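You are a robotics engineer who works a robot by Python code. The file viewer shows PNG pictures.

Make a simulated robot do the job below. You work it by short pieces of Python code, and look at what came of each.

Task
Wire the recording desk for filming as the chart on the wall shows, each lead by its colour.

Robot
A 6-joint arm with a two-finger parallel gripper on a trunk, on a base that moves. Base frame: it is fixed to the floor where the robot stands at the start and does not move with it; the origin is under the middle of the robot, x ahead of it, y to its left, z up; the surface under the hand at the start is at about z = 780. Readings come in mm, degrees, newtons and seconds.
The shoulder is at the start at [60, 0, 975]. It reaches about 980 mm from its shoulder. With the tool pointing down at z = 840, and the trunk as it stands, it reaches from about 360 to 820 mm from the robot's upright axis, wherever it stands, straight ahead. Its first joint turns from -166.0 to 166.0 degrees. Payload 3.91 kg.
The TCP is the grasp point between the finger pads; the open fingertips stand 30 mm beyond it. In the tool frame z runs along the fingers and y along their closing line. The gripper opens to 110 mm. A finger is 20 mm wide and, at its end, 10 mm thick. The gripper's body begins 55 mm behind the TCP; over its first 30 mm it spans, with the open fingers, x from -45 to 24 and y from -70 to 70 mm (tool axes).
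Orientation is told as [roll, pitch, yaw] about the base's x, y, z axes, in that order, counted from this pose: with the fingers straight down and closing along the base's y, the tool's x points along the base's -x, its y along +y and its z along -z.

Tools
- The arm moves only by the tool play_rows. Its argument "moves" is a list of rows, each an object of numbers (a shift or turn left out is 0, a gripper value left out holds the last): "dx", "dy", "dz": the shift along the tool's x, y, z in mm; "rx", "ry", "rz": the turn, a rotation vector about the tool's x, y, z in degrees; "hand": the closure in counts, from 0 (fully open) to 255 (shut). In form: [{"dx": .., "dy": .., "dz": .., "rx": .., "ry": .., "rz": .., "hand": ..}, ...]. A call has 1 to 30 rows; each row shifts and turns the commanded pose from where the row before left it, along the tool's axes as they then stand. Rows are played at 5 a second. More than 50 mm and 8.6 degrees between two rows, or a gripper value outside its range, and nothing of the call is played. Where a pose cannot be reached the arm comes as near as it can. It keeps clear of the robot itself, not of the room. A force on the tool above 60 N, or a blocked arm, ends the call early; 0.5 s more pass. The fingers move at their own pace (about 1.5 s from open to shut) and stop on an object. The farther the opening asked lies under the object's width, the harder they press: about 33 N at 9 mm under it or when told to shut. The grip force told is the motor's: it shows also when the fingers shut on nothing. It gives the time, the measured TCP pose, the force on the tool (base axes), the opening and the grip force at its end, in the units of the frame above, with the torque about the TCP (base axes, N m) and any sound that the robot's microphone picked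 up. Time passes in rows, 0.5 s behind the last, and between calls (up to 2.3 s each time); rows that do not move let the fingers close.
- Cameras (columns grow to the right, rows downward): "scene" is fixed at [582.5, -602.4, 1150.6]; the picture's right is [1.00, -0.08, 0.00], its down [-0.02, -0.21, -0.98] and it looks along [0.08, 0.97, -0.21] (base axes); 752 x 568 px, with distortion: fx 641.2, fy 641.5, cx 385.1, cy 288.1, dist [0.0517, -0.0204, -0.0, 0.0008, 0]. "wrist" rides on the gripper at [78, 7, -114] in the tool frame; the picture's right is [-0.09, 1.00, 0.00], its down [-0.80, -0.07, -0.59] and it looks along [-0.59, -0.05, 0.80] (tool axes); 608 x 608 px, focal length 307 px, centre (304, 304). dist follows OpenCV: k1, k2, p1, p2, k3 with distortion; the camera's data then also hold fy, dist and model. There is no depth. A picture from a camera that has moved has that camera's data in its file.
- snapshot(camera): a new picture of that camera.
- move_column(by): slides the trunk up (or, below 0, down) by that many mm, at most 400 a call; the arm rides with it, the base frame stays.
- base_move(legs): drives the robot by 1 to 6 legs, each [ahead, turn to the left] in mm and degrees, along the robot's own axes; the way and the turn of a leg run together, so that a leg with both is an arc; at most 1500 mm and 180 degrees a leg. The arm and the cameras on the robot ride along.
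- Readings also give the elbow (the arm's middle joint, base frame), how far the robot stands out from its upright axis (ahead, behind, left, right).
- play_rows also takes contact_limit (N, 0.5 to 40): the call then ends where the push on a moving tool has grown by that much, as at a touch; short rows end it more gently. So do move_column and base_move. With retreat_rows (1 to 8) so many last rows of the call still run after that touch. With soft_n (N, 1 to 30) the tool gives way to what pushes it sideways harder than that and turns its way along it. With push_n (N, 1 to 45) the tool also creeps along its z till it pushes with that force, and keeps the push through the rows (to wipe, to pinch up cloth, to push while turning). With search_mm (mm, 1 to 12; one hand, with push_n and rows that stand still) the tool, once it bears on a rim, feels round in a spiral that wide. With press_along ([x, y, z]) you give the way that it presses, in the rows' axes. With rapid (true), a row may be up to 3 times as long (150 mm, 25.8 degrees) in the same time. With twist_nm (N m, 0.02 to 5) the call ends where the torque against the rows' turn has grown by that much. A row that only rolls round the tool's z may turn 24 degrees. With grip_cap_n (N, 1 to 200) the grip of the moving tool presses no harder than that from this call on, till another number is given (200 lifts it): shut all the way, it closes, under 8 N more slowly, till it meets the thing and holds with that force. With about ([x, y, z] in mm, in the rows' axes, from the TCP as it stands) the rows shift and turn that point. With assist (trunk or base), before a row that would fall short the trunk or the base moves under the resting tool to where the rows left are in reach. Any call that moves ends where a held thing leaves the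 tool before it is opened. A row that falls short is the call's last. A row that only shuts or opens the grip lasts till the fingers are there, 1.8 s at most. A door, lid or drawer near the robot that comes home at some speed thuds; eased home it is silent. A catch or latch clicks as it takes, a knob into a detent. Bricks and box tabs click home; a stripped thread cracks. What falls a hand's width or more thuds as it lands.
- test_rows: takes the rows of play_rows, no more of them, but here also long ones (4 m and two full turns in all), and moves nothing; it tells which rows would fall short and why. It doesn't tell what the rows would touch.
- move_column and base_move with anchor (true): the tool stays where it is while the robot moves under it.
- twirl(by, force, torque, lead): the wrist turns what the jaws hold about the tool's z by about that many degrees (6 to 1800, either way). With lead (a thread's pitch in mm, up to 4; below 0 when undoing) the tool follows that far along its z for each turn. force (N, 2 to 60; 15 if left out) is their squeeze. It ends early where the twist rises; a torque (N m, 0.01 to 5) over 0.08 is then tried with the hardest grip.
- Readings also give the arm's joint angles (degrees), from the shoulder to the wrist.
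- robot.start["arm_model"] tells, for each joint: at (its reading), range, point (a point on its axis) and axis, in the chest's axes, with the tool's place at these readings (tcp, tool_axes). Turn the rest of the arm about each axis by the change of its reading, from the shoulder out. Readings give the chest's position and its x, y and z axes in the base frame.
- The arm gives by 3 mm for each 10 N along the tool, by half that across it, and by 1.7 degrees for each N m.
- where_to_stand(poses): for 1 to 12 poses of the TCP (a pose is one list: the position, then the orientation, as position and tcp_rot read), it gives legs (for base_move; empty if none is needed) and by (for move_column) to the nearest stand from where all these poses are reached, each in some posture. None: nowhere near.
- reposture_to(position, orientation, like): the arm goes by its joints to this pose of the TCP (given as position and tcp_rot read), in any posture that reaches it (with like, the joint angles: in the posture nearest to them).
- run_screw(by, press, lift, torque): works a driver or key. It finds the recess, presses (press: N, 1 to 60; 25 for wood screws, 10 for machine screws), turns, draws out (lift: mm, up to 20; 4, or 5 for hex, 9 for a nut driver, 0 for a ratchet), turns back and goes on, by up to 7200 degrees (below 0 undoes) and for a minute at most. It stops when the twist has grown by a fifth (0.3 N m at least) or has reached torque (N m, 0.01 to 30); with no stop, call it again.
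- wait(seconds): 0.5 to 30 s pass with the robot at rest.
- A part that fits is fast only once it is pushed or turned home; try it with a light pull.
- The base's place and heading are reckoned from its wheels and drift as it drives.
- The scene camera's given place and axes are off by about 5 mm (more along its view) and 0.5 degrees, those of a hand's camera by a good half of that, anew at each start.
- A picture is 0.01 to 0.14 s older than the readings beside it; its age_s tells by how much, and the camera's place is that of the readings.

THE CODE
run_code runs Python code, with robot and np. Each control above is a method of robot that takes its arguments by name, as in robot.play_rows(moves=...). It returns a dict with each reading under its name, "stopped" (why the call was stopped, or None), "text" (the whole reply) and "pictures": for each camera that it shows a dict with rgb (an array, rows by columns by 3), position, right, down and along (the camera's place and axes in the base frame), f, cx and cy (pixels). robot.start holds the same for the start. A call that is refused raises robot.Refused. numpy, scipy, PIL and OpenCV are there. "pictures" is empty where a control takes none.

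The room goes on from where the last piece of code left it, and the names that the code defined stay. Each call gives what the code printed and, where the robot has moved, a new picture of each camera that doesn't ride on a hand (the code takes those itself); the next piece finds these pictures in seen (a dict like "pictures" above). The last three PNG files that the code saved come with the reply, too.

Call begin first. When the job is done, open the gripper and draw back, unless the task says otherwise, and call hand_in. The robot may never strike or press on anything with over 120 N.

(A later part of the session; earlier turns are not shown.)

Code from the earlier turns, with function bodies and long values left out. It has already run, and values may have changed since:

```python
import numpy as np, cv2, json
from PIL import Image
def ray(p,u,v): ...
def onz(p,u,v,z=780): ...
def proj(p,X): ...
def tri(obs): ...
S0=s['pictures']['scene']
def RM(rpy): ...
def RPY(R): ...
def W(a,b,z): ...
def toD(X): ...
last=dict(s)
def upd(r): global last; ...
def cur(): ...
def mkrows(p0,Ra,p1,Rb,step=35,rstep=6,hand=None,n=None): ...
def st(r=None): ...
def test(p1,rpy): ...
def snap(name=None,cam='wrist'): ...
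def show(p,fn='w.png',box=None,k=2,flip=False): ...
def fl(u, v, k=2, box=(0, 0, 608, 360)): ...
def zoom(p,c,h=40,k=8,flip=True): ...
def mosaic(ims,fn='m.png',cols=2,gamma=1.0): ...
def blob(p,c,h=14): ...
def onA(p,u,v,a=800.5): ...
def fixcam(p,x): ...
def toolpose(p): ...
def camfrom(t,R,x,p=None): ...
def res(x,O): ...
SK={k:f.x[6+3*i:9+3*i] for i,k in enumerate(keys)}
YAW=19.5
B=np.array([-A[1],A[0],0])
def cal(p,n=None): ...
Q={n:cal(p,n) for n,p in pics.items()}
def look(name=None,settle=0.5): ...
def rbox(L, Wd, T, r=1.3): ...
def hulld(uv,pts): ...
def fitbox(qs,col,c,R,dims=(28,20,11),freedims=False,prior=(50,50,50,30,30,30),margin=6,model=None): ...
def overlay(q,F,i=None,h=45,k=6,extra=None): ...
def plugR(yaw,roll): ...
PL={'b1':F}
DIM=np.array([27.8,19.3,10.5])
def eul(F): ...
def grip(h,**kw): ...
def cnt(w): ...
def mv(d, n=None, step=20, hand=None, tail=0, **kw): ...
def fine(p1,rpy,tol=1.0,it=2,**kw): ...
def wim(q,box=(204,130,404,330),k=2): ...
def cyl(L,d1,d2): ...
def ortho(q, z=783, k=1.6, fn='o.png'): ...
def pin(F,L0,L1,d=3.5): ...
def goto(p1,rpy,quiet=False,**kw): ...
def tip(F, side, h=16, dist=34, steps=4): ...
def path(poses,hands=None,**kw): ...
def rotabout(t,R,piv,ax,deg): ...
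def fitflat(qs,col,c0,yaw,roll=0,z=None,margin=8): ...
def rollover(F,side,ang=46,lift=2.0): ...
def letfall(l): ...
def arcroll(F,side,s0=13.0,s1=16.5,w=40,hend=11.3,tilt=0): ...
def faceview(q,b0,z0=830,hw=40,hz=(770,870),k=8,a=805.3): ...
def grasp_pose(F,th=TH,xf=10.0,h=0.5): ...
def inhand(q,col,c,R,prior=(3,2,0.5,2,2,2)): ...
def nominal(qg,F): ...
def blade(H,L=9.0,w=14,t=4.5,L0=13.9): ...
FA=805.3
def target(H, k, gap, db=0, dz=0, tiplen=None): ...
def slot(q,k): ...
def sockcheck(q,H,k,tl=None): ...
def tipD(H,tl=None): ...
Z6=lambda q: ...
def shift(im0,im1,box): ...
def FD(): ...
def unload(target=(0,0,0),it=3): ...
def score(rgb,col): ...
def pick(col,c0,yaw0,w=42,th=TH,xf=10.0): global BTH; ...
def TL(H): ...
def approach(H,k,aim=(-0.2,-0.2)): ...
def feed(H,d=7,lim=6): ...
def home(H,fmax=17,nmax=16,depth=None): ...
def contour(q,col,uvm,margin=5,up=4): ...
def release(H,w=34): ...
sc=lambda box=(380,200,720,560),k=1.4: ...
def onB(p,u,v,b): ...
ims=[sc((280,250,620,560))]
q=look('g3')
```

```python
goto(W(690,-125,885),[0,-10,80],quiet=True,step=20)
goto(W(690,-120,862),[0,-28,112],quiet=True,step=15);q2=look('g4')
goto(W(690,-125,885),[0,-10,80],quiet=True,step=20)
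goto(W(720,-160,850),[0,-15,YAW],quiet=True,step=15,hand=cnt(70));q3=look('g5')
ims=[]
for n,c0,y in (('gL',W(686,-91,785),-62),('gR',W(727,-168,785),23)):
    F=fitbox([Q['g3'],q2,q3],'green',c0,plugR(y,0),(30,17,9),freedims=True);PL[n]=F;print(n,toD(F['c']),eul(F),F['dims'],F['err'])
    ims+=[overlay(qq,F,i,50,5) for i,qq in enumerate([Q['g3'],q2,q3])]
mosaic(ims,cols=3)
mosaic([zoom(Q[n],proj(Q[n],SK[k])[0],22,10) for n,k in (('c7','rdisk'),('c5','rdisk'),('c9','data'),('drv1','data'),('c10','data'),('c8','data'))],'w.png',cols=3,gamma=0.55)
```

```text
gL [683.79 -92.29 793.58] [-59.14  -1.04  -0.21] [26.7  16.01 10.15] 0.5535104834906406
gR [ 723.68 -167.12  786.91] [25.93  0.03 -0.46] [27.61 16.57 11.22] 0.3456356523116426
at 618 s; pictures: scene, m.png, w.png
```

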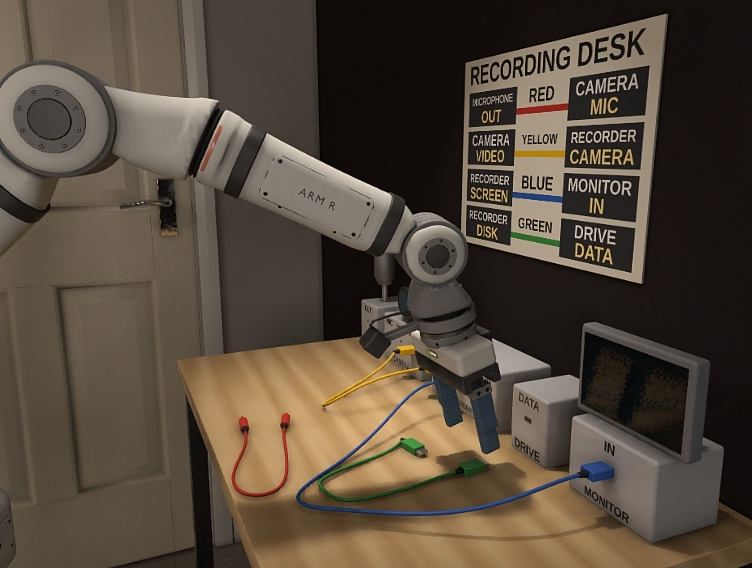

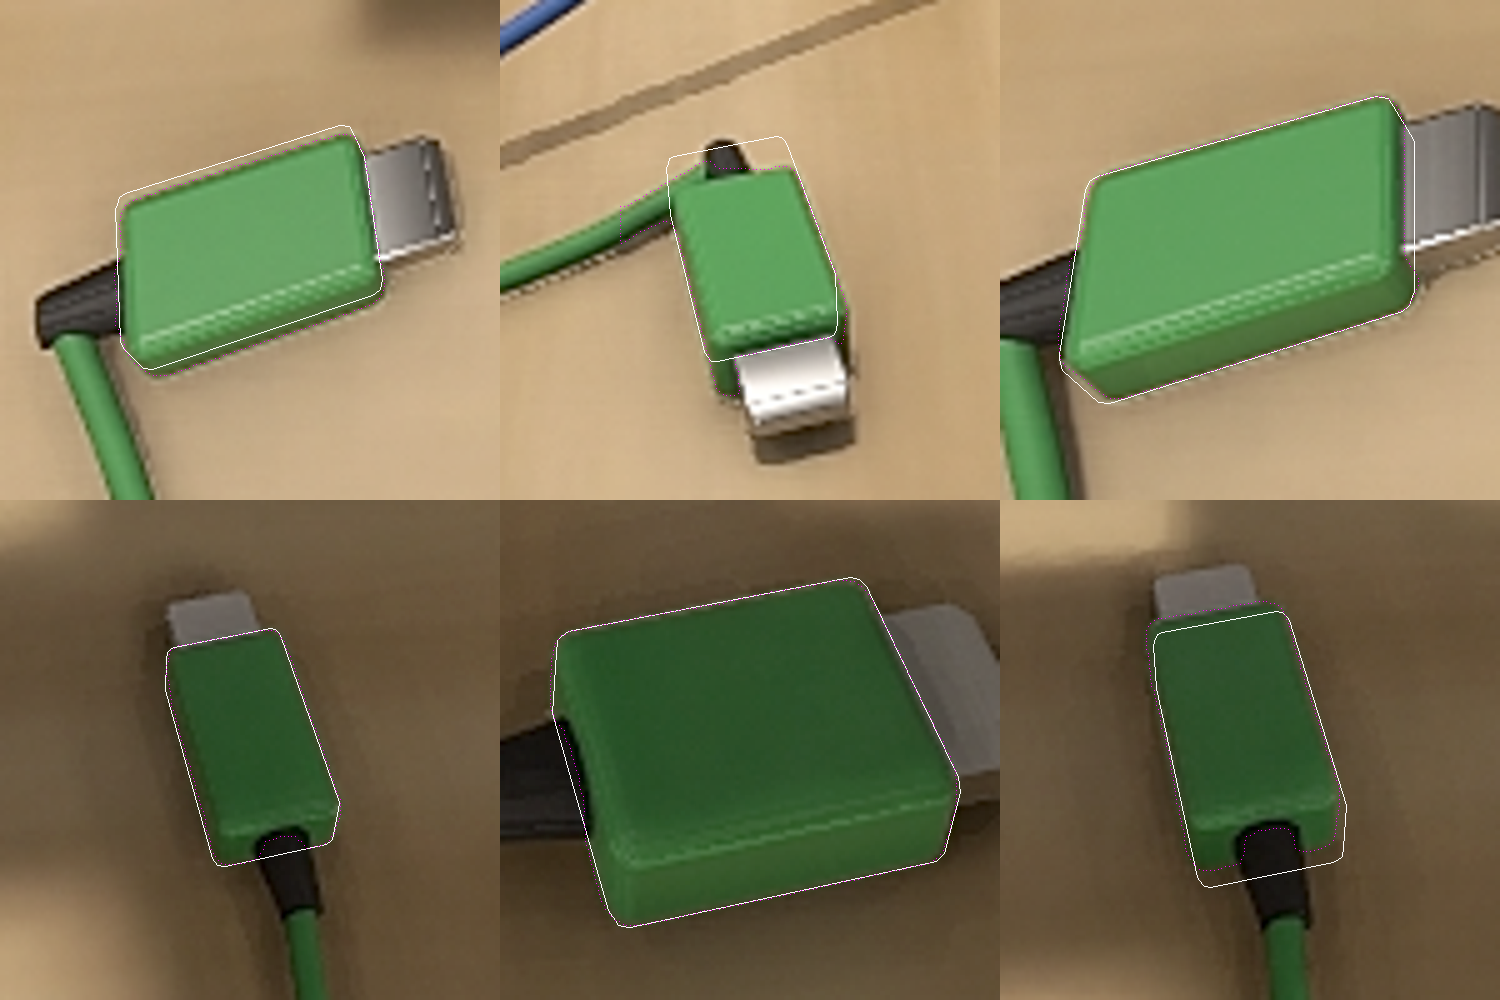

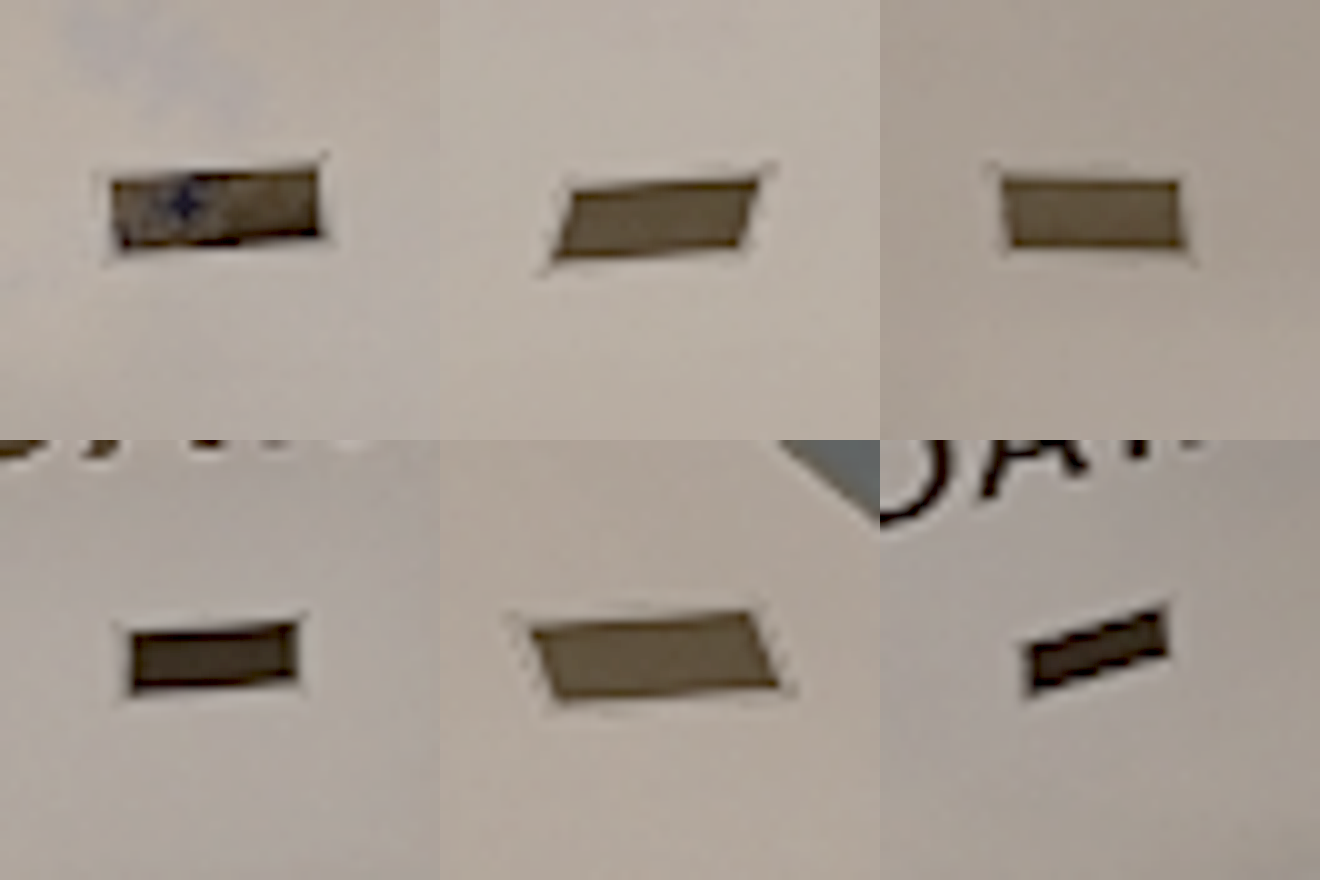

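```python
DIMH=DIM.copy();DIM=np.array([27.8,16.8,10.6]);BL=11.0
H=pick('green',PL['gR']['c'],26,w=38)
```

```text
far [ 724.74 -167.31  786.2 ] [25.78  0.    0.  ] 0.1601549477086337
t 620.7 D [ 715.87 -168.63  825.5 ] rot [0.0, -17.9, 25.9] F(D) [-0.28  0.1   0.  ] T [0.0, -0.01, -0.01] w 37.9 g 0.0 stop None 
near [ 724.76 -166.96  786.2 ] [25.52  0.    0.  ] 0.18175749635514651
t 622.8 D [ 717.26 -167.11  813.9 ] rot [0.0, -18.0, 25.7] F(D) [ 0.7  -1.31  0.1 ] T [0.02, 0.01, 0.01] w 37.9 g 0.0 stop None 
t 624.9 D [ 717.66 -167.78  811.7 ] rot [0.0, -18.0, 25.7] F(D) [ 0.15 -0.48  1.2 ] T [0.02, 0.04, -0.04] w 37.9 g 0.2 stop stopped in row 8: the force on the tool changed by as much as was asked; the commanded pose now lies on the row's line, as far along as the tool got 
t 626.2 D [ 718.29 -167.48  812.8 ] rot [0.0, -18.0, 25.7] F(D) [ 0.89  0.11 -0.1 ] T [0.02, 0.02, 0.02] w 15.7 g 33.5 stop None 
in hand [ 1.12  0.09  0.05 -0.01  0.02  0.  ] [-0.01  0.09 27.57] 0.8060807099147382
at 628 s; pictures: scene, m.png
```

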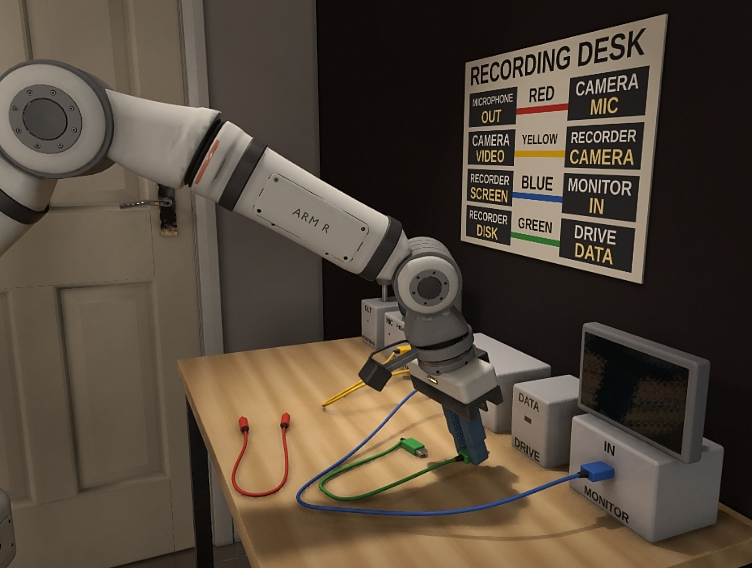

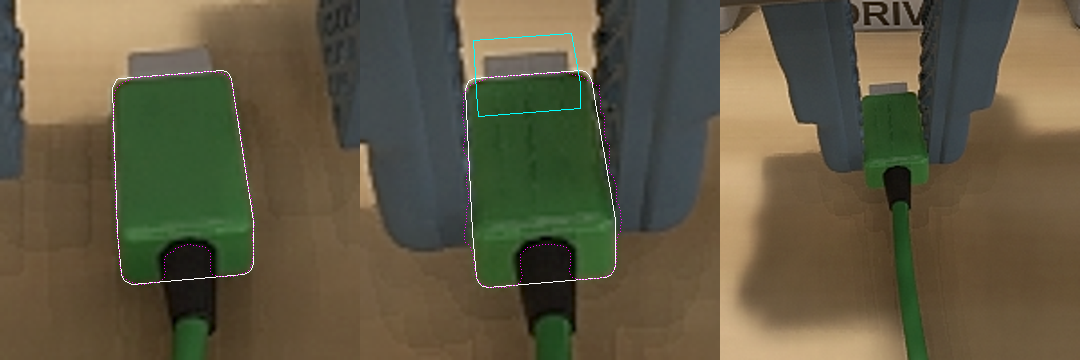

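```python
BL=10.0
t,R=target(H,'data',35)
goto(t,R,step=10,rstep=4)
ims=approach(H,'data',aim=(0,-0.1));feed(H,lim=5);ims.append(Z6(look()));mosaic(ims,cols=3)
```

```text
t 629.2 D [ 738.02 -164.49  856.2 ] rot [0.0, -17.8, 19.7] F(D) [-1.47  0.94 -0.6 ] T [-0.02, 0.01, 0.0] w 15.7 g 32.5 stop None 
t 630.3 D [ 759.62 -164.93  857.8 ] rot [0.1, -17.8, 19.7] F(D) [-0.85 -0.02  0.1 ] T [-0.01, 0.02, 0.03] w 15.7 g 33.3 stop None 
seen socket [ 805.3  -164.58  830.4 ] [13.9  6.4] map [ 805.36 -163.74  830.99] tip-socket [-13.23   0.48   0.6 ]
seen socket [ 805.3  -163.85  831.03] [13.6  6.3] map [ 805.36 -163.74  830.99] tip-socket [-13.08   0.03   0.17]
tip [ 803.67 -164.63  831.8 ]
t 636.4 D [ 776.8  -164.33  856.7 ] rot [0.1, -17.3, 19.3] F(D) [-1.56  0.98 -1.2 ] T [-0.02, 0.12, 0.02] w 15.7 g 32.3 stop stopped in row 10: the force on the tool changed by as much as was asked; the commanded pose now lies on the row's line, as far along as the tool got 
tip [ 808.82 -164.17  830.51]
at 637 s; pictures: scene, m.png
```

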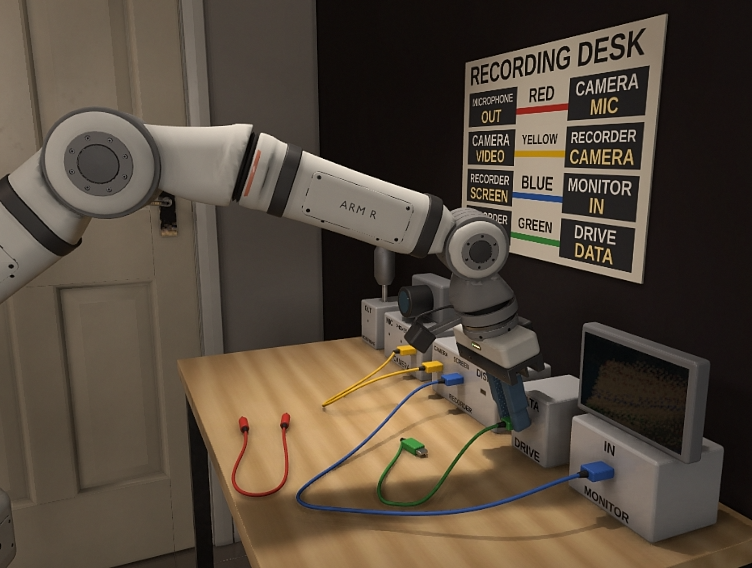

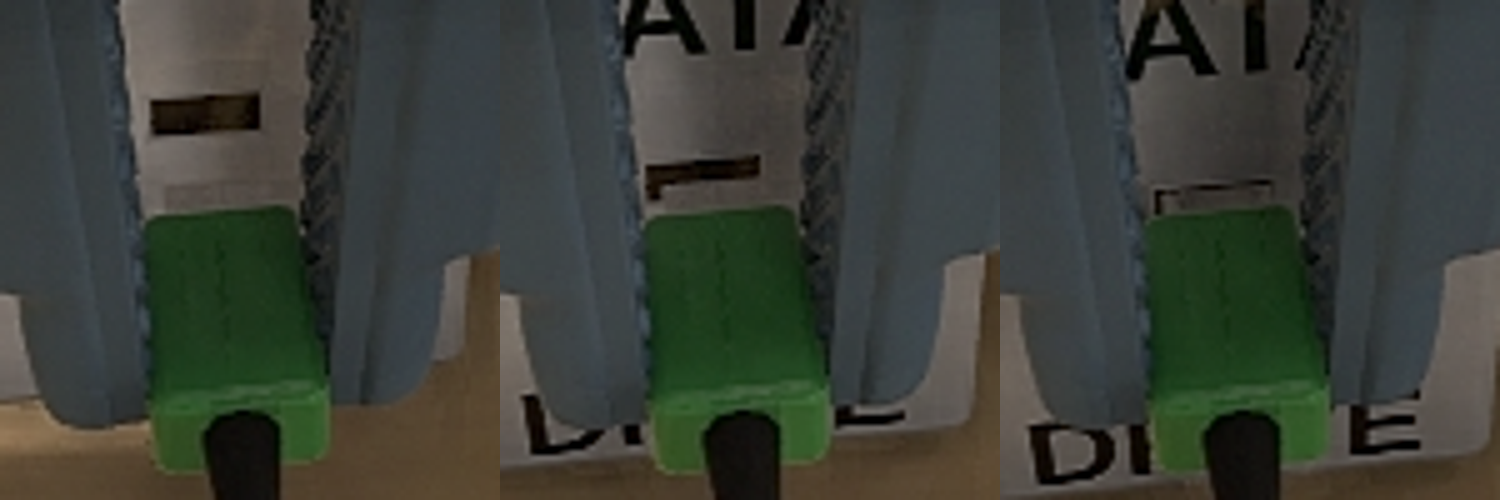

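```python
ref=snap(cam='scene')['rgb'];DB=(548,372,584,412)
d=home(H,nmax=5);sh=shift(ref,snap(cam='scene')['rgb'],DB);print(sh)
if sh is not None and abs(sh[0]).max()<0.5:
    d=home(H,nmax=10);print(shift(ref,snap(cam='scene')['rgb'],DB))
mosaic([Z6(look())],cols=1)
```

```text
0 depth 3.0 F [-4.59  1.41 -2.1 ] [0.4, -17.6, 19.3]  
1 depth 3.2 F [-5.33  2.31 -2.9 ] [0.3, -17.6, 19.3]  
2 depth 5.4 F [-6.92  0.54 -1.4 ] [0.3, -17.5, 19.3]  
3 depth 5.6 F [-8.3   1.13 -0.7 ] [0.3, -17.4, 19.3]  
4 depth 5.8 F [-9.34  1.19 -1.8 ] [0.3, -17.4, 19.3]  
(array([ 0.16, -0.1 ], dtype=float32), 0.996)
0 depth 6.5 F [-9.9  1.7 -1.1] [0.4, -17.2, 19.3]  
1 depth 8.1 F [-8.07 -0.32 -1.7 ] [0.4, -17.4, 19.3]  
2 depth 10.1 F [-7.48  0.74 -1.2 ] [0.4, -17.4, 19.2]  
3 depth 11.0 F [-9.35  0.55 -1.5 ] [0.4, -17.3, 19.2]  
4 depth 9.9 F [-12.56   1.37  -2.  ] [0.4, -17.2, 19.3]  
5 depth 9.9 F [-12.94  -0.3   -2.6 ] [0.4, -17.2, 19.2]  
6 depth 10.2 F [-16.27   0.78  -1.9 ] [0.2, -16.9, 19.2]  
7 depth 9.7 F [-18.35   3.    -1.6 ] [0.4, -16.8, 19.1]  
(array([ 0.55, -0.26], dtype=float32), 0.961)
at 644 s; pictures: scene, m.png
```

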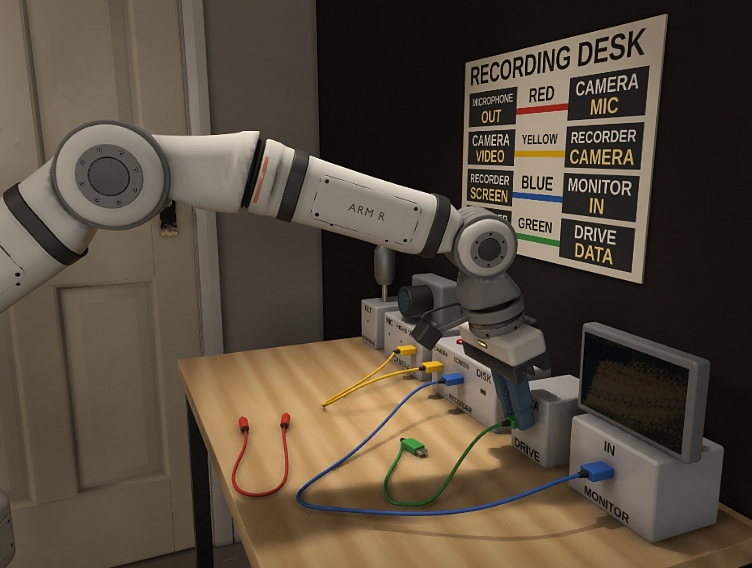

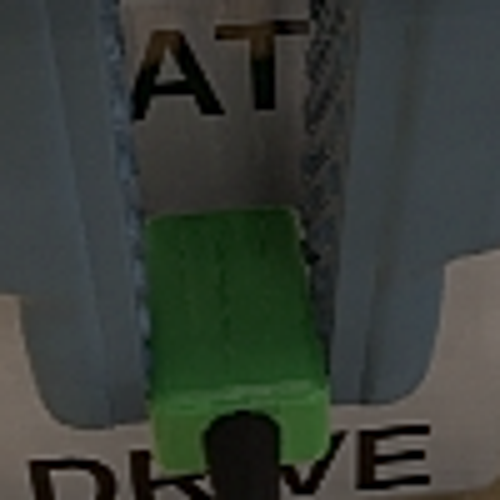

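```python
q=release(H);print(shift(S0['rgb'],snap(cam='scene')['rgb'],(530,420,570,470)))
Image.Image.save(wim(q,(234,170,374,310),3.5),'w.png')
mv(W(-50,0,20))
H=pick('green',W(686,-92,786),-60,w=36)
```

```text
F [-0.99 -0.71  0.8 ]
depth 10.3 pull [ 2.71  1.06 -1.1 ] 10.0
re-press [-13.25   0.34  -0.2 ] 9.8
F [-0.06  0.44  1.4 ]
t 659.0 D [ 773.27 -163.82  884.5 ] rot [0.2, -18.1, 19.3] F(D) [0.1  0.28 0.5 ] T [0.02, 0.01, -0.05] w 33.5 g 0.1 stop None 
(array([2.95, 1.51], dtype=float32), 0.885)
far [686.14 -91.98 786.2 ] [-58.07   0.     0.  ] 0.5035651502842029
t 665.2 D [683.49 -84.82 826.4 ] rot [0.0, -18.0, -58.1] F(D) [ 0.03 -0.22 -0.6 ] T [0.05, -0.02, -0.02] w 35.6 g 0.0 stop None 
near [685.2  -92.58 786.2 ] [-58.1   0.    0. ] 0.4755956561618859
t 666.9 D [683.04 -83.7  816.2 ] rot [0.0, -18.0, -58.1] F(D) [ 0.58 -1.37  0.1 ] T [0.03, 0.0, 0.01] w 35.6 g 0.1 stop None 
t 668.7 D [681.51 -84.43 813.7 ] rot [0.0, -18.0, -58.1] F(D) [-0.16 -0.16  0.6 ] T [-0.04, 0.0, 0.02] w 35.6 g 0.2 stop stopped in row 7: the force on the tool changed by as much as was asked; the commanded pose now lies on the row's line, as far along as the tool got 
t 670.0 D [681.57 -84.56 813.7 ] rot [0.0, -18.0, -58.0] F(D) [-1.07 -1.21  1.5 ] T [-0.03, 0.02, 0.0] w 16.0 g 32.9 stop None 
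in hand [-0.08  0.    0.09 -0.   -0.02 -0.01] [ 0.09  0.   29.48] 1.460413874620258
at 672 s; pictures: scene, w.png, m.png
```

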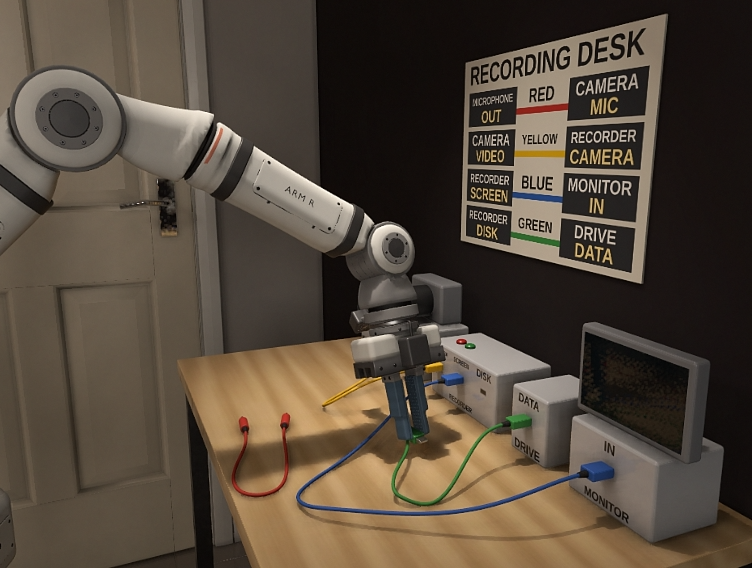

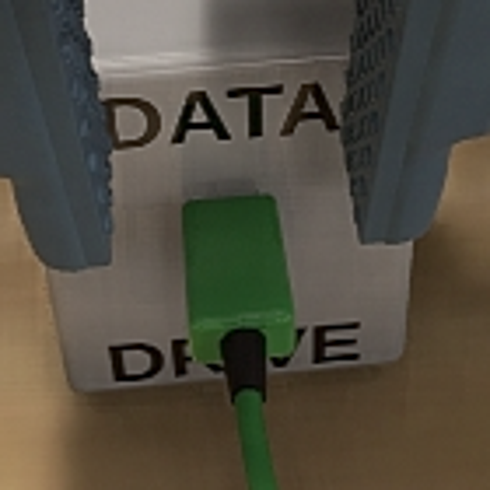

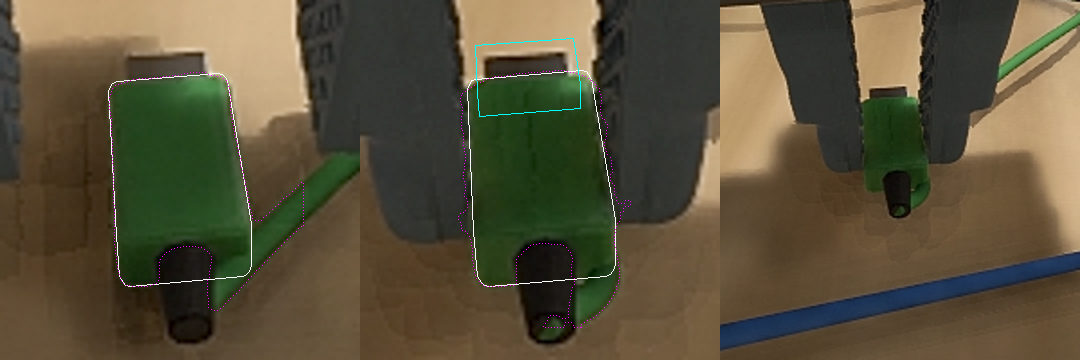

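```python
def plugpose(H,a,b,z,yaw):
    R=plugR(yaw,0)@H['R'].T
    return W(a,b,z)-R@H['c'],R
goto(*plugpose(H,700,-92,805,-25),step=8,rstep=4)
goto(*plugpose(H,725,-85,800,YAW),step=8,rstep=4);ims=[wim(look())]
goto(*plugpose(H,725,-85,790,YAW),step=8)
mv([0,0,-8],n=10,contact_limit=2.5);st();mv([0,0,0.4])
grip(cnt(22));grip(cnt(36));ims.append(wim(look()));mosaic(ims,'w.png')
mv([0,0,20])
H=pick('green',W(725,-85,786),YAW,w=36)
```

```text
t 673.7 D [694.07 -85.49 833.4 ] rot [-0.5, -18.0, -24.9] F(D) [-0.07 -0.19  0.  ] T [0.02, -0.02, -0.04] w 16.0 g 33.4 stop None 
t 676.5 D [715.86 -85.67 828.5 ] rot [-0.1, -17.9, 19.5] F(D) [ 0.01  0.32 -0.1 ] T [-0.01, 0.0, -0.01] w 16.0 g 33.4 stop None 
t 677.8 D [717.78 -84.76 818.2 ] rot [-0.1, -18.1, 19.4] F(D) [ 0.39  0.5  -0.4 ] T [0.0, -0.02, 0.0] w 16.0 g 33.1 stop None 
t 679.9 D [716.95 -83.51 814.  ] rot [-0.1, -18.1, 19.4] F(D) [ 0.28 -0.1   0.6 ] T [0.0, -0.04, -0.02] w 15.9 g 33.3 stop stopped in row 8: the force on the tool changed by as much as was asked; the commanded pose now lies on the row's line, as far along as the tool got 
far [725.91 -84.02 786.2 ] [19.89  0.    0.  ] 0.25385950073263075
t 686.0 D [716.7 -84.8 826.9] rot [0.0, -18.6, 19.7] F(D) [ 1.1  -0.18 -0.9 ] T [-0.02, -0.02, -0.02] w 35.8 g 0.1 stop None 
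near [724.38 -83.82 786.2 ] [19.78  0.    0.  ] 0.2563917176265704
t 688.2 D [716.53 -85.28 815.2 ] rot [0.0, -17.7, 19.6] F(D) [ 0.02 -0.54 -0.3 ] T [0.0, 0.0, -0.04] w 35.8 g 0.0 stop None 
t 690.7 D [716.22 -84.95 811.4 ] rot [0.0, -17.6, 19.6] F(D) [ 0.4  -0.36  1.  ] T [0.02, -0.03, 0.03] w 35.8 g 0.0 stop stopped in row 10: the force on the tool changed by as much as was asked; the commanded pose now lies on the row's line, as far along as the tool got 
t 691.8 D [716.54 -84.96 811.7 ] rot [0.0, -17.6, 19.6] F(D) [-0.6   0.11  1.1 ] T [0.0, 0.01, 0.02] w 15.8 g 33.1 stop None 
in hand [ 0.36  0.11  0.01 -0.01  0.05  0.01] [-0.61  0.11 27.18] 0.7882363835850299
at 693 s; pictures: scene, w.png, m.png
```

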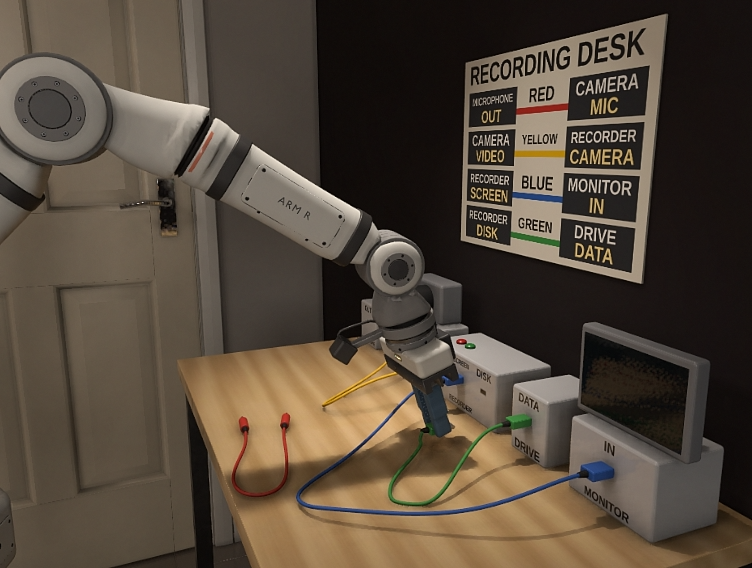

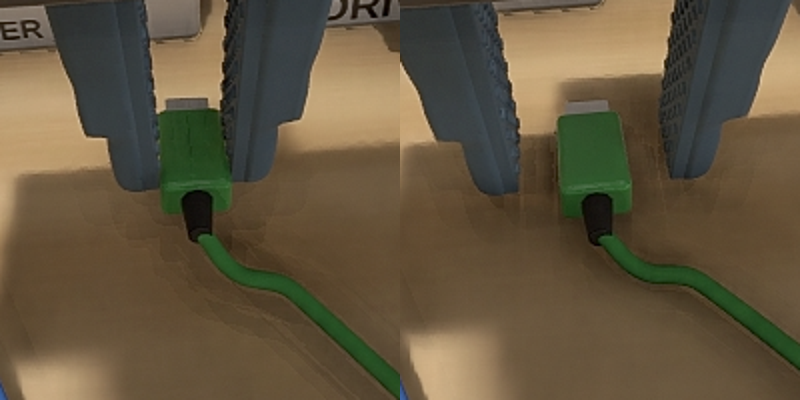

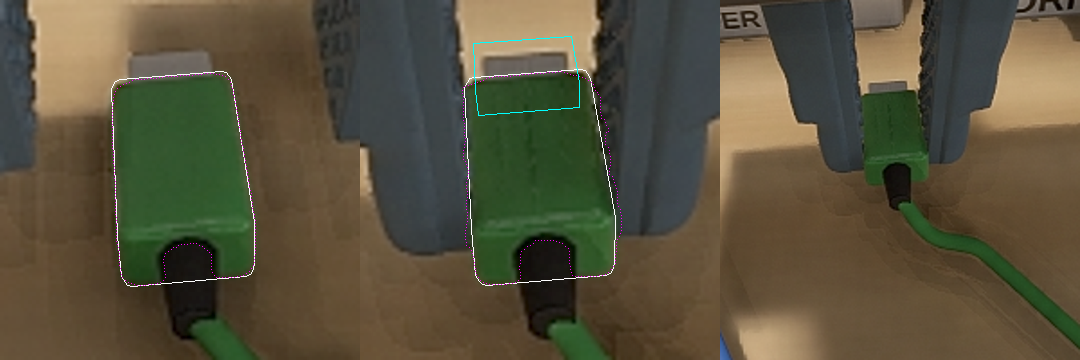

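```python
t,R=target(H,'rdisk',35)
goto(t,R,step=10,rstep=4)
ims=approach(H,'rdisk',aim=(0.2,-0.1));feed(H,lim=5);ims.append(Z6(look()));mosaic(ims,cols=3)
```

```text
t 694.8 D [737.72 -63.18 857.2 ] rot [0.0, -17.6, 19.6] F(D) [-0.74 -0.59  0.5 ] T [0.0, 0.02, 0.0] w 15.8 g 33.1 stop None 
t 696.9 D [759.11 -63.01 856.4 ] rot [-0.1, -17.5, 19.7] F(D) [ 0.66  1.25 -0.3 ] T [0.03, 0.01, 0.03] w 15.8 g 32.9 stop None 
seen socket [805.3  -64.25 830.71] [13.5  6. ] map [805.2  -63.79 831.01] tip-socket [-13.65   1.06   0.42]
seen socket [805.3  -63.8  830.24] [13.3  6. ] map [805.2  -63.79 831.01] tip-socket [-14.45   0.15   0.44]
seen socket [805.3  -63.78 830.29] [13.4  5.9] map [805.2  -63.79 831.01] tip-socket [-14.19   0.1   -0.  ]
tip [804.86 -64.14 830.36]
t 702.8 D [774.29 -64.46 857.  ] rot [0.0, -17.6, 19.7] F(D) [-0.71  0.68 -0.2 ] T [0.02, 0.0, -0.01] w 15.8 g 33.6 stop stopped in row 4: the force on the tool changed by as much as was asked; the commanded pose now lies on the row's line, as far along as the tool got 
tip [806.74 -63.67 830.98]
at 703 s; pictures: scene, m.png
```

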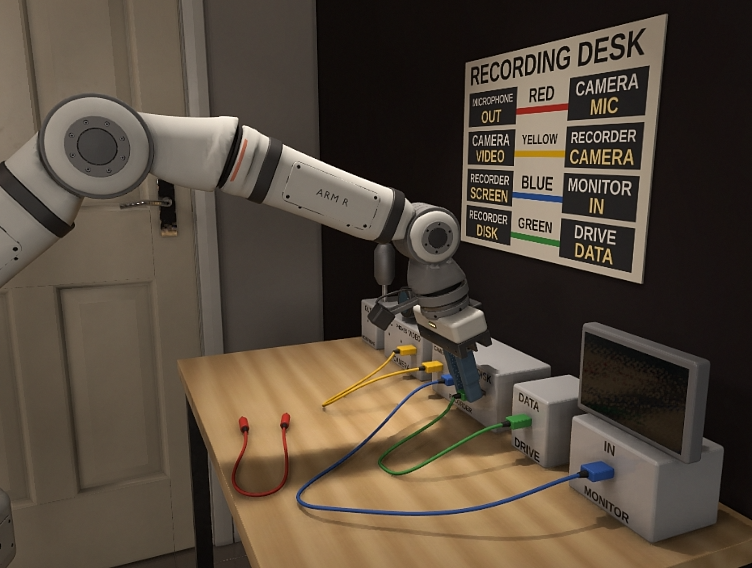

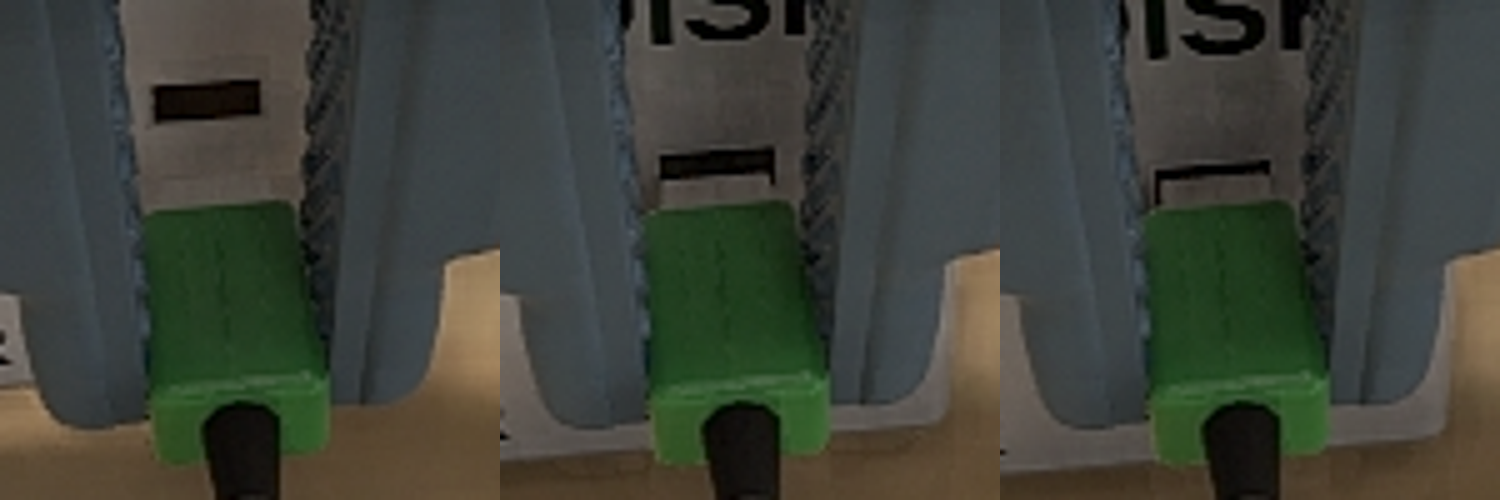

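```python
mv(W(-0.7,0.1,0.8),n=2);ims=[Z6(look())]
tp=feed(H,d=5,lim=6);ims.append(Z6(look()))
if tp[0]-FA>2.7:
    d=home(H,nmax=16);ims.append(Z6(look()))
mosaic(ims,cols=3)
```

```text
t 706.1 D [777.55 -64.55 856.  ] rot [-0.1, -17.2, 19.6] F(D) [-4.69 -0.36 -1.3 ] T [-0.07, 0.15, -0.02] w 15.8 g 32.7 stop None 
tip [809.45 -63.49 830.36]
0 depth 4.8 F [-5.52  0.58 -1.8 ] [-0.1, -17.1, 19.6]  
1 depth 5.2 F [-6.34 -0.83 -1.7 ] [-0.1, -17.1, 19.6]  
2 depth 5.6 F [-8.5   0.25 -1.5 ] [-0.1, -16.8, 19.8]  
3 depth 6.1 F [-9.24 -2.14 -0.3 ] [-0.1, -16.9, 19.6]  
4 depth 8.2 F [-8.65 -0.76 -2.8 ] [-0.1, -16.9, 19.6]  
5 depth 9.5 F [-8.08 -0.64 -2.1 ] [-0.1, -16.9, 19.6]  
6 depth 9.7 F [-8.49 -0.6  -1.6 ] [-0.1, -16.9, 19.6]  
7 depth 10.4 F [-12.85  -0.33  -2.  ] [-0.1, -16.8, 19.6]  
8 depth 10.4 F [-12.96   0.24  -1.  ] [0.0, -16.7, 19.8]  
9 depth 10.0 F [-16.44   0.31  -1.3 ] [0.0, -16.6, 19.8]  
10 depth 10.5 F [-20.    -0.45  -0.9 ] [-0.1, -16.4, 19.8]
at 713 s; pictures: scene, m.png
```

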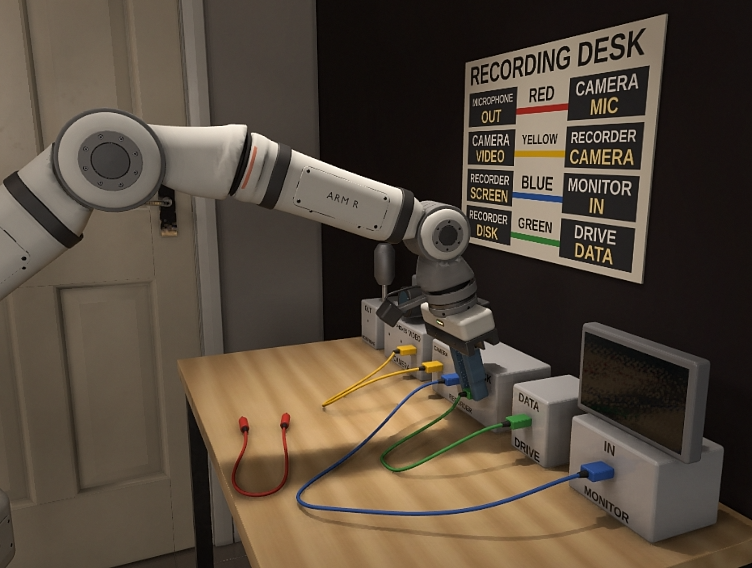

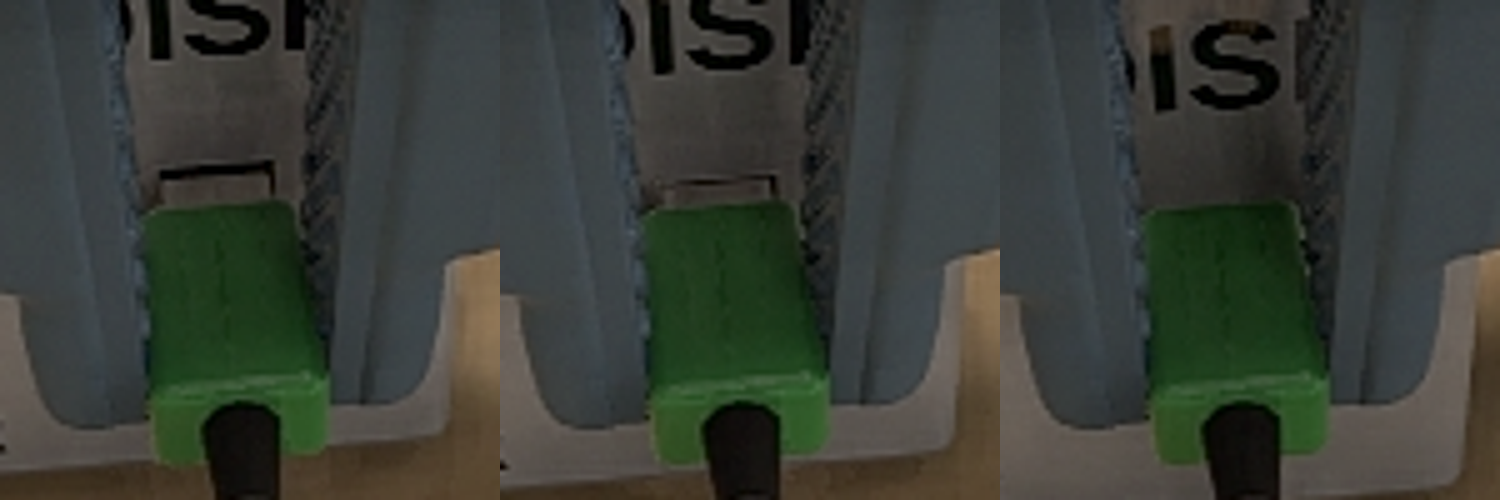

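```python
q=release(H);ims=[wim(q,(234,170,374,310),3.5)]
mv(W(-60,0,40))
goto(W(700,300,960),[0,-35,YAW],quiet=True,hand=0);qm=look('micv')
mosaic(ims+[wim(qm,(104,100,504,340),2.5)])
Image.fromarray(S0['rgb']).crop((350,230,470,350)).resize((960,960),Image.BICUBIC).save('s.png')
```

```text
F [-1.68  0.06  0.7 ]
depth 10.2 pull [3.32 1.58 0.4 ] 10.1
re-press [-12.46  -0.15   0.8 ] 10.1
F [-1.43 -0.13  0.5 ]
t 726.2 D [772.73 -63.8  883.1 ] rot [0.0, -17.7, 19.8] F(D) [-0.09  0.03  0.6 ] T [-0.05, 0.03, 0.03] w 33.9 g 0.1 stop None
at 731 s; pictures: scene, m.png, s.png
```

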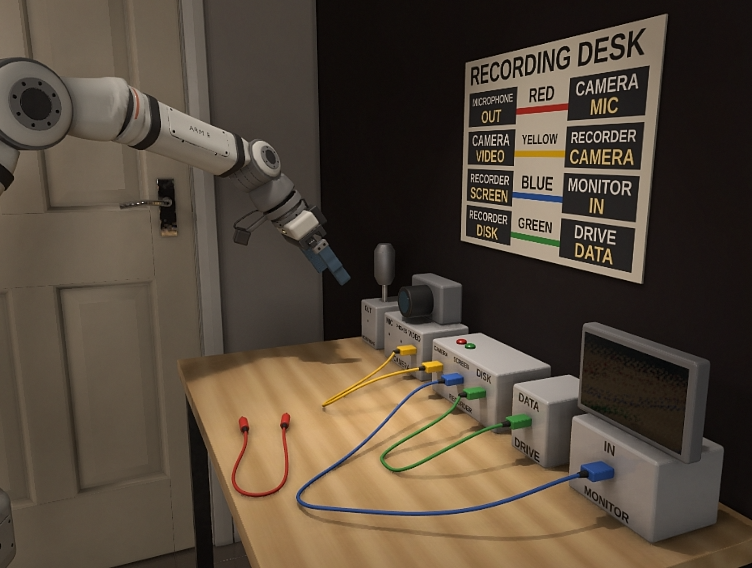

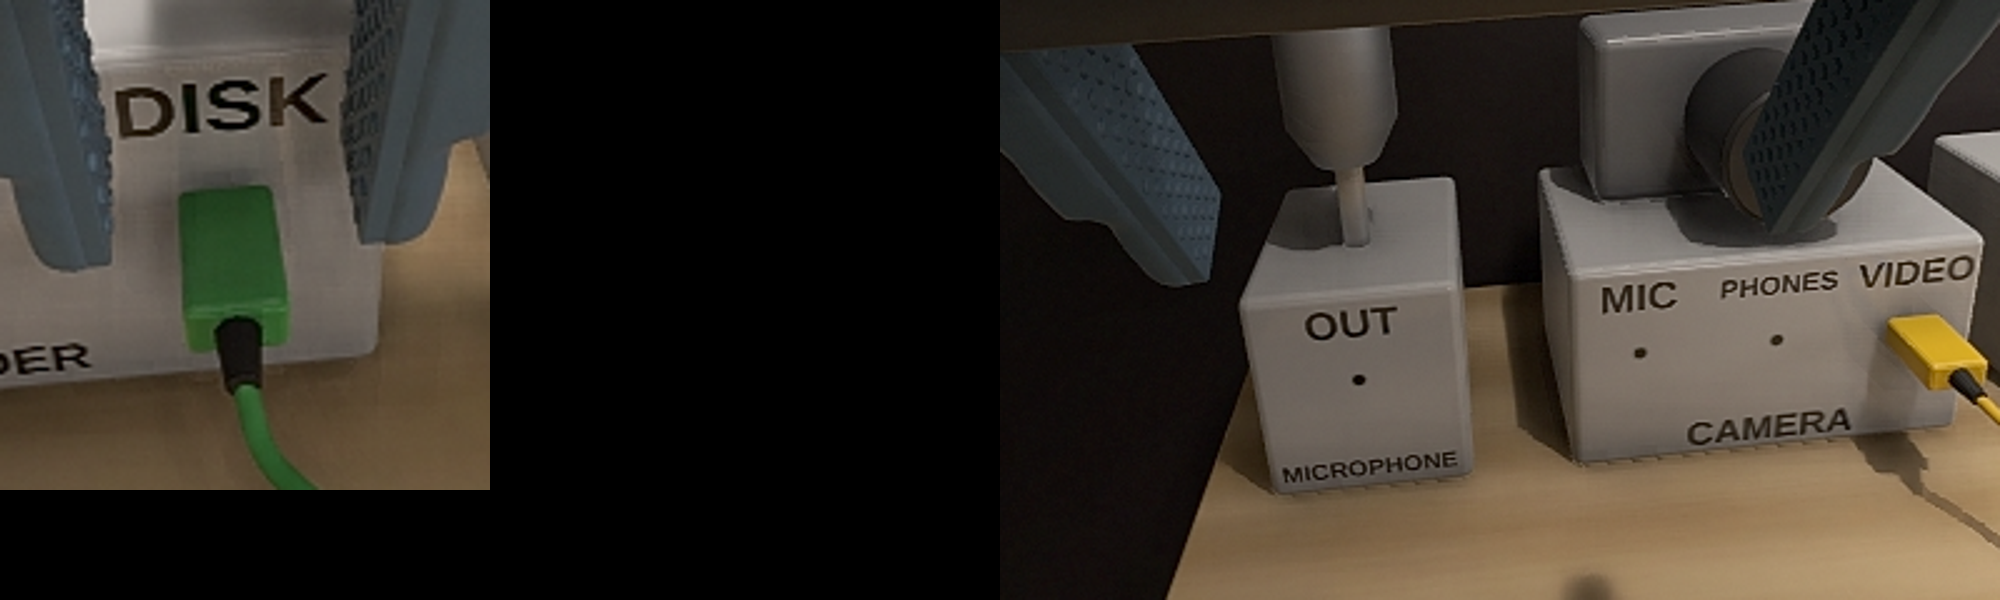

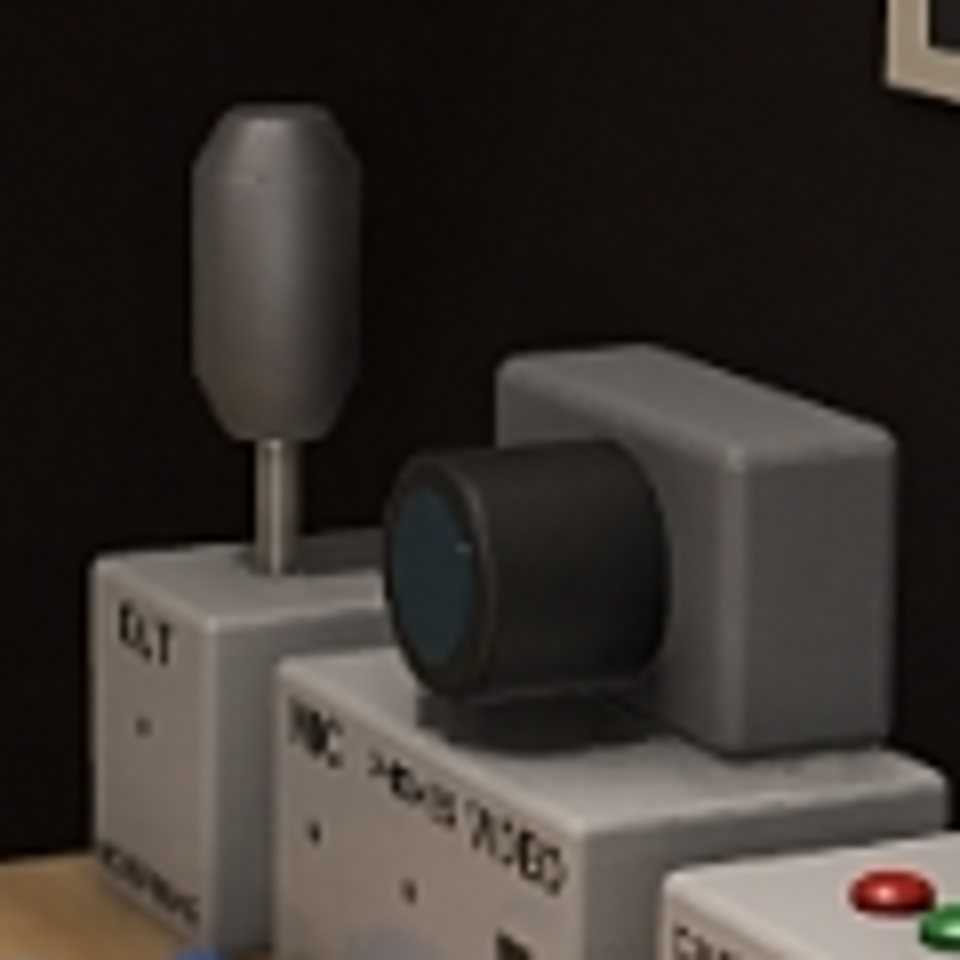

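```python
goto(W(560,100,900),[0,-15,100],quiet=True)
H=pick('red',W(506,62,786),108,w=32,th=15,xf=10.5)
```

```text
far [503.01  61.02 787.1 ] [103.25   0.     0.  ] 0.5093463000291933
t 737.8 D [502.43  53.35 826.  ] rot [-0.1, -15.1, 103.1] F(D) [-0.31  0.32  0.5 ] T [0.01, 0.02, 0.0] w 32.1 g 0.1 stop None 
near [502.12  61.53 787.1 ] [103.48   0.     0.  ] 0.531403161779906
t 740.2 D [501.33  55.64 815.3 ] rot [-0.1, -15.0, 103.8] F(D) [ 0.27  0.75 -0.2 ] T [0.04, 0.01, 0.01] w 32.1 g 0.1 stop None 
t 742.4 D [501.11  55.62 811.3 ] rot [0.0, -15.0, 103.8] F(D) [-0.22  0.29  1.  ] T [-0.03, -0.01, -0.02] w 32.1 g 0.0 stop stopped in row 9: the force on the tool changed by as much as was asked; the commanded pose now lies on the row's line, as far along as the tool got 
t 743.6 D [501.07  55.21 812.1 ] rot [0.5, -15.4, 103.5] F(D) [ 0.16 -0.16  0.4 ] T [0.0, -0.04, 0.03] w 10.6 g 32.8 stop None 
in hand [ 1.13  0.23 -0.06  0.    0.02 -0.01] [-0.41  0.24 26.69] 0.9650124250919134
at 745 s; pictures: scene, m.png
```

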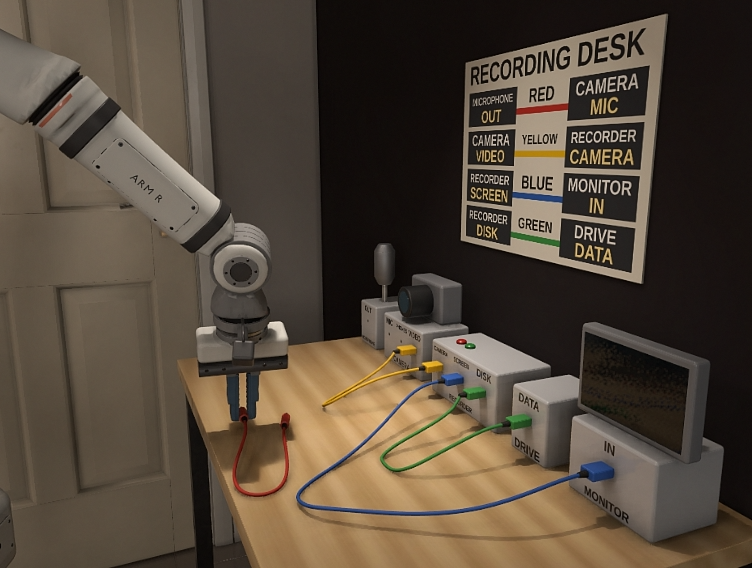

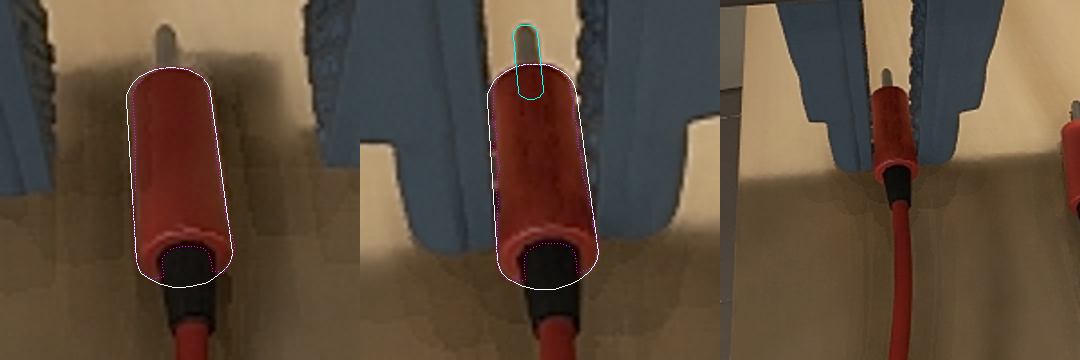

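```python
ims=[]
for a,b,z,y in [(520,160,798,98),(560,260,798,75),(630,325,798,48),(705,346,800,YAW)]:
    r=goto(*plugpose(H,a,b,z,y),step=10,rstep=3);ims.append(wim(look(settle=0),(254,210,354,330),3))
    if last['width']<9: break
mosaic(ims,cols=4);ortho(snap(cam='scene'))
```

```text
t 747.9 D [520.6  152.89 824.6 ] rot [0.4, -14.7, 98.2] F(D) [ 0.6   0.21 -1.1 ] T [0.02, -0.01, -0.02] w 10.6 g 32.9 stop None 
t 750.6 D [556.68 252.99 823.3 ] rot [0.3, -15.4, 74.8] F(D) [ 0.24 -0.51 -0.1 ] T [0.03, -0.03, 0.0] w 10.6 g 33.0 stop None 
t 753.2 D [622.12 320.94 823.5 ] rot [0.5, -15.3, 48.0] F(D) [ 0.12 -0.26 -0.3 ] T [0.04, 0.0, 0.02] w 10.6 g 32.7 stop None 
t 755.9 D [696.74 345.33 826.  ] rot [0.2, -14.9, 19.6] F(D) [-0.95  0.02  0.2 ] T [0.0, 0.03, -0.01] w 10.6 g 32.7 stop None
at 756 s; pictures: scene, m.png, o.png
```

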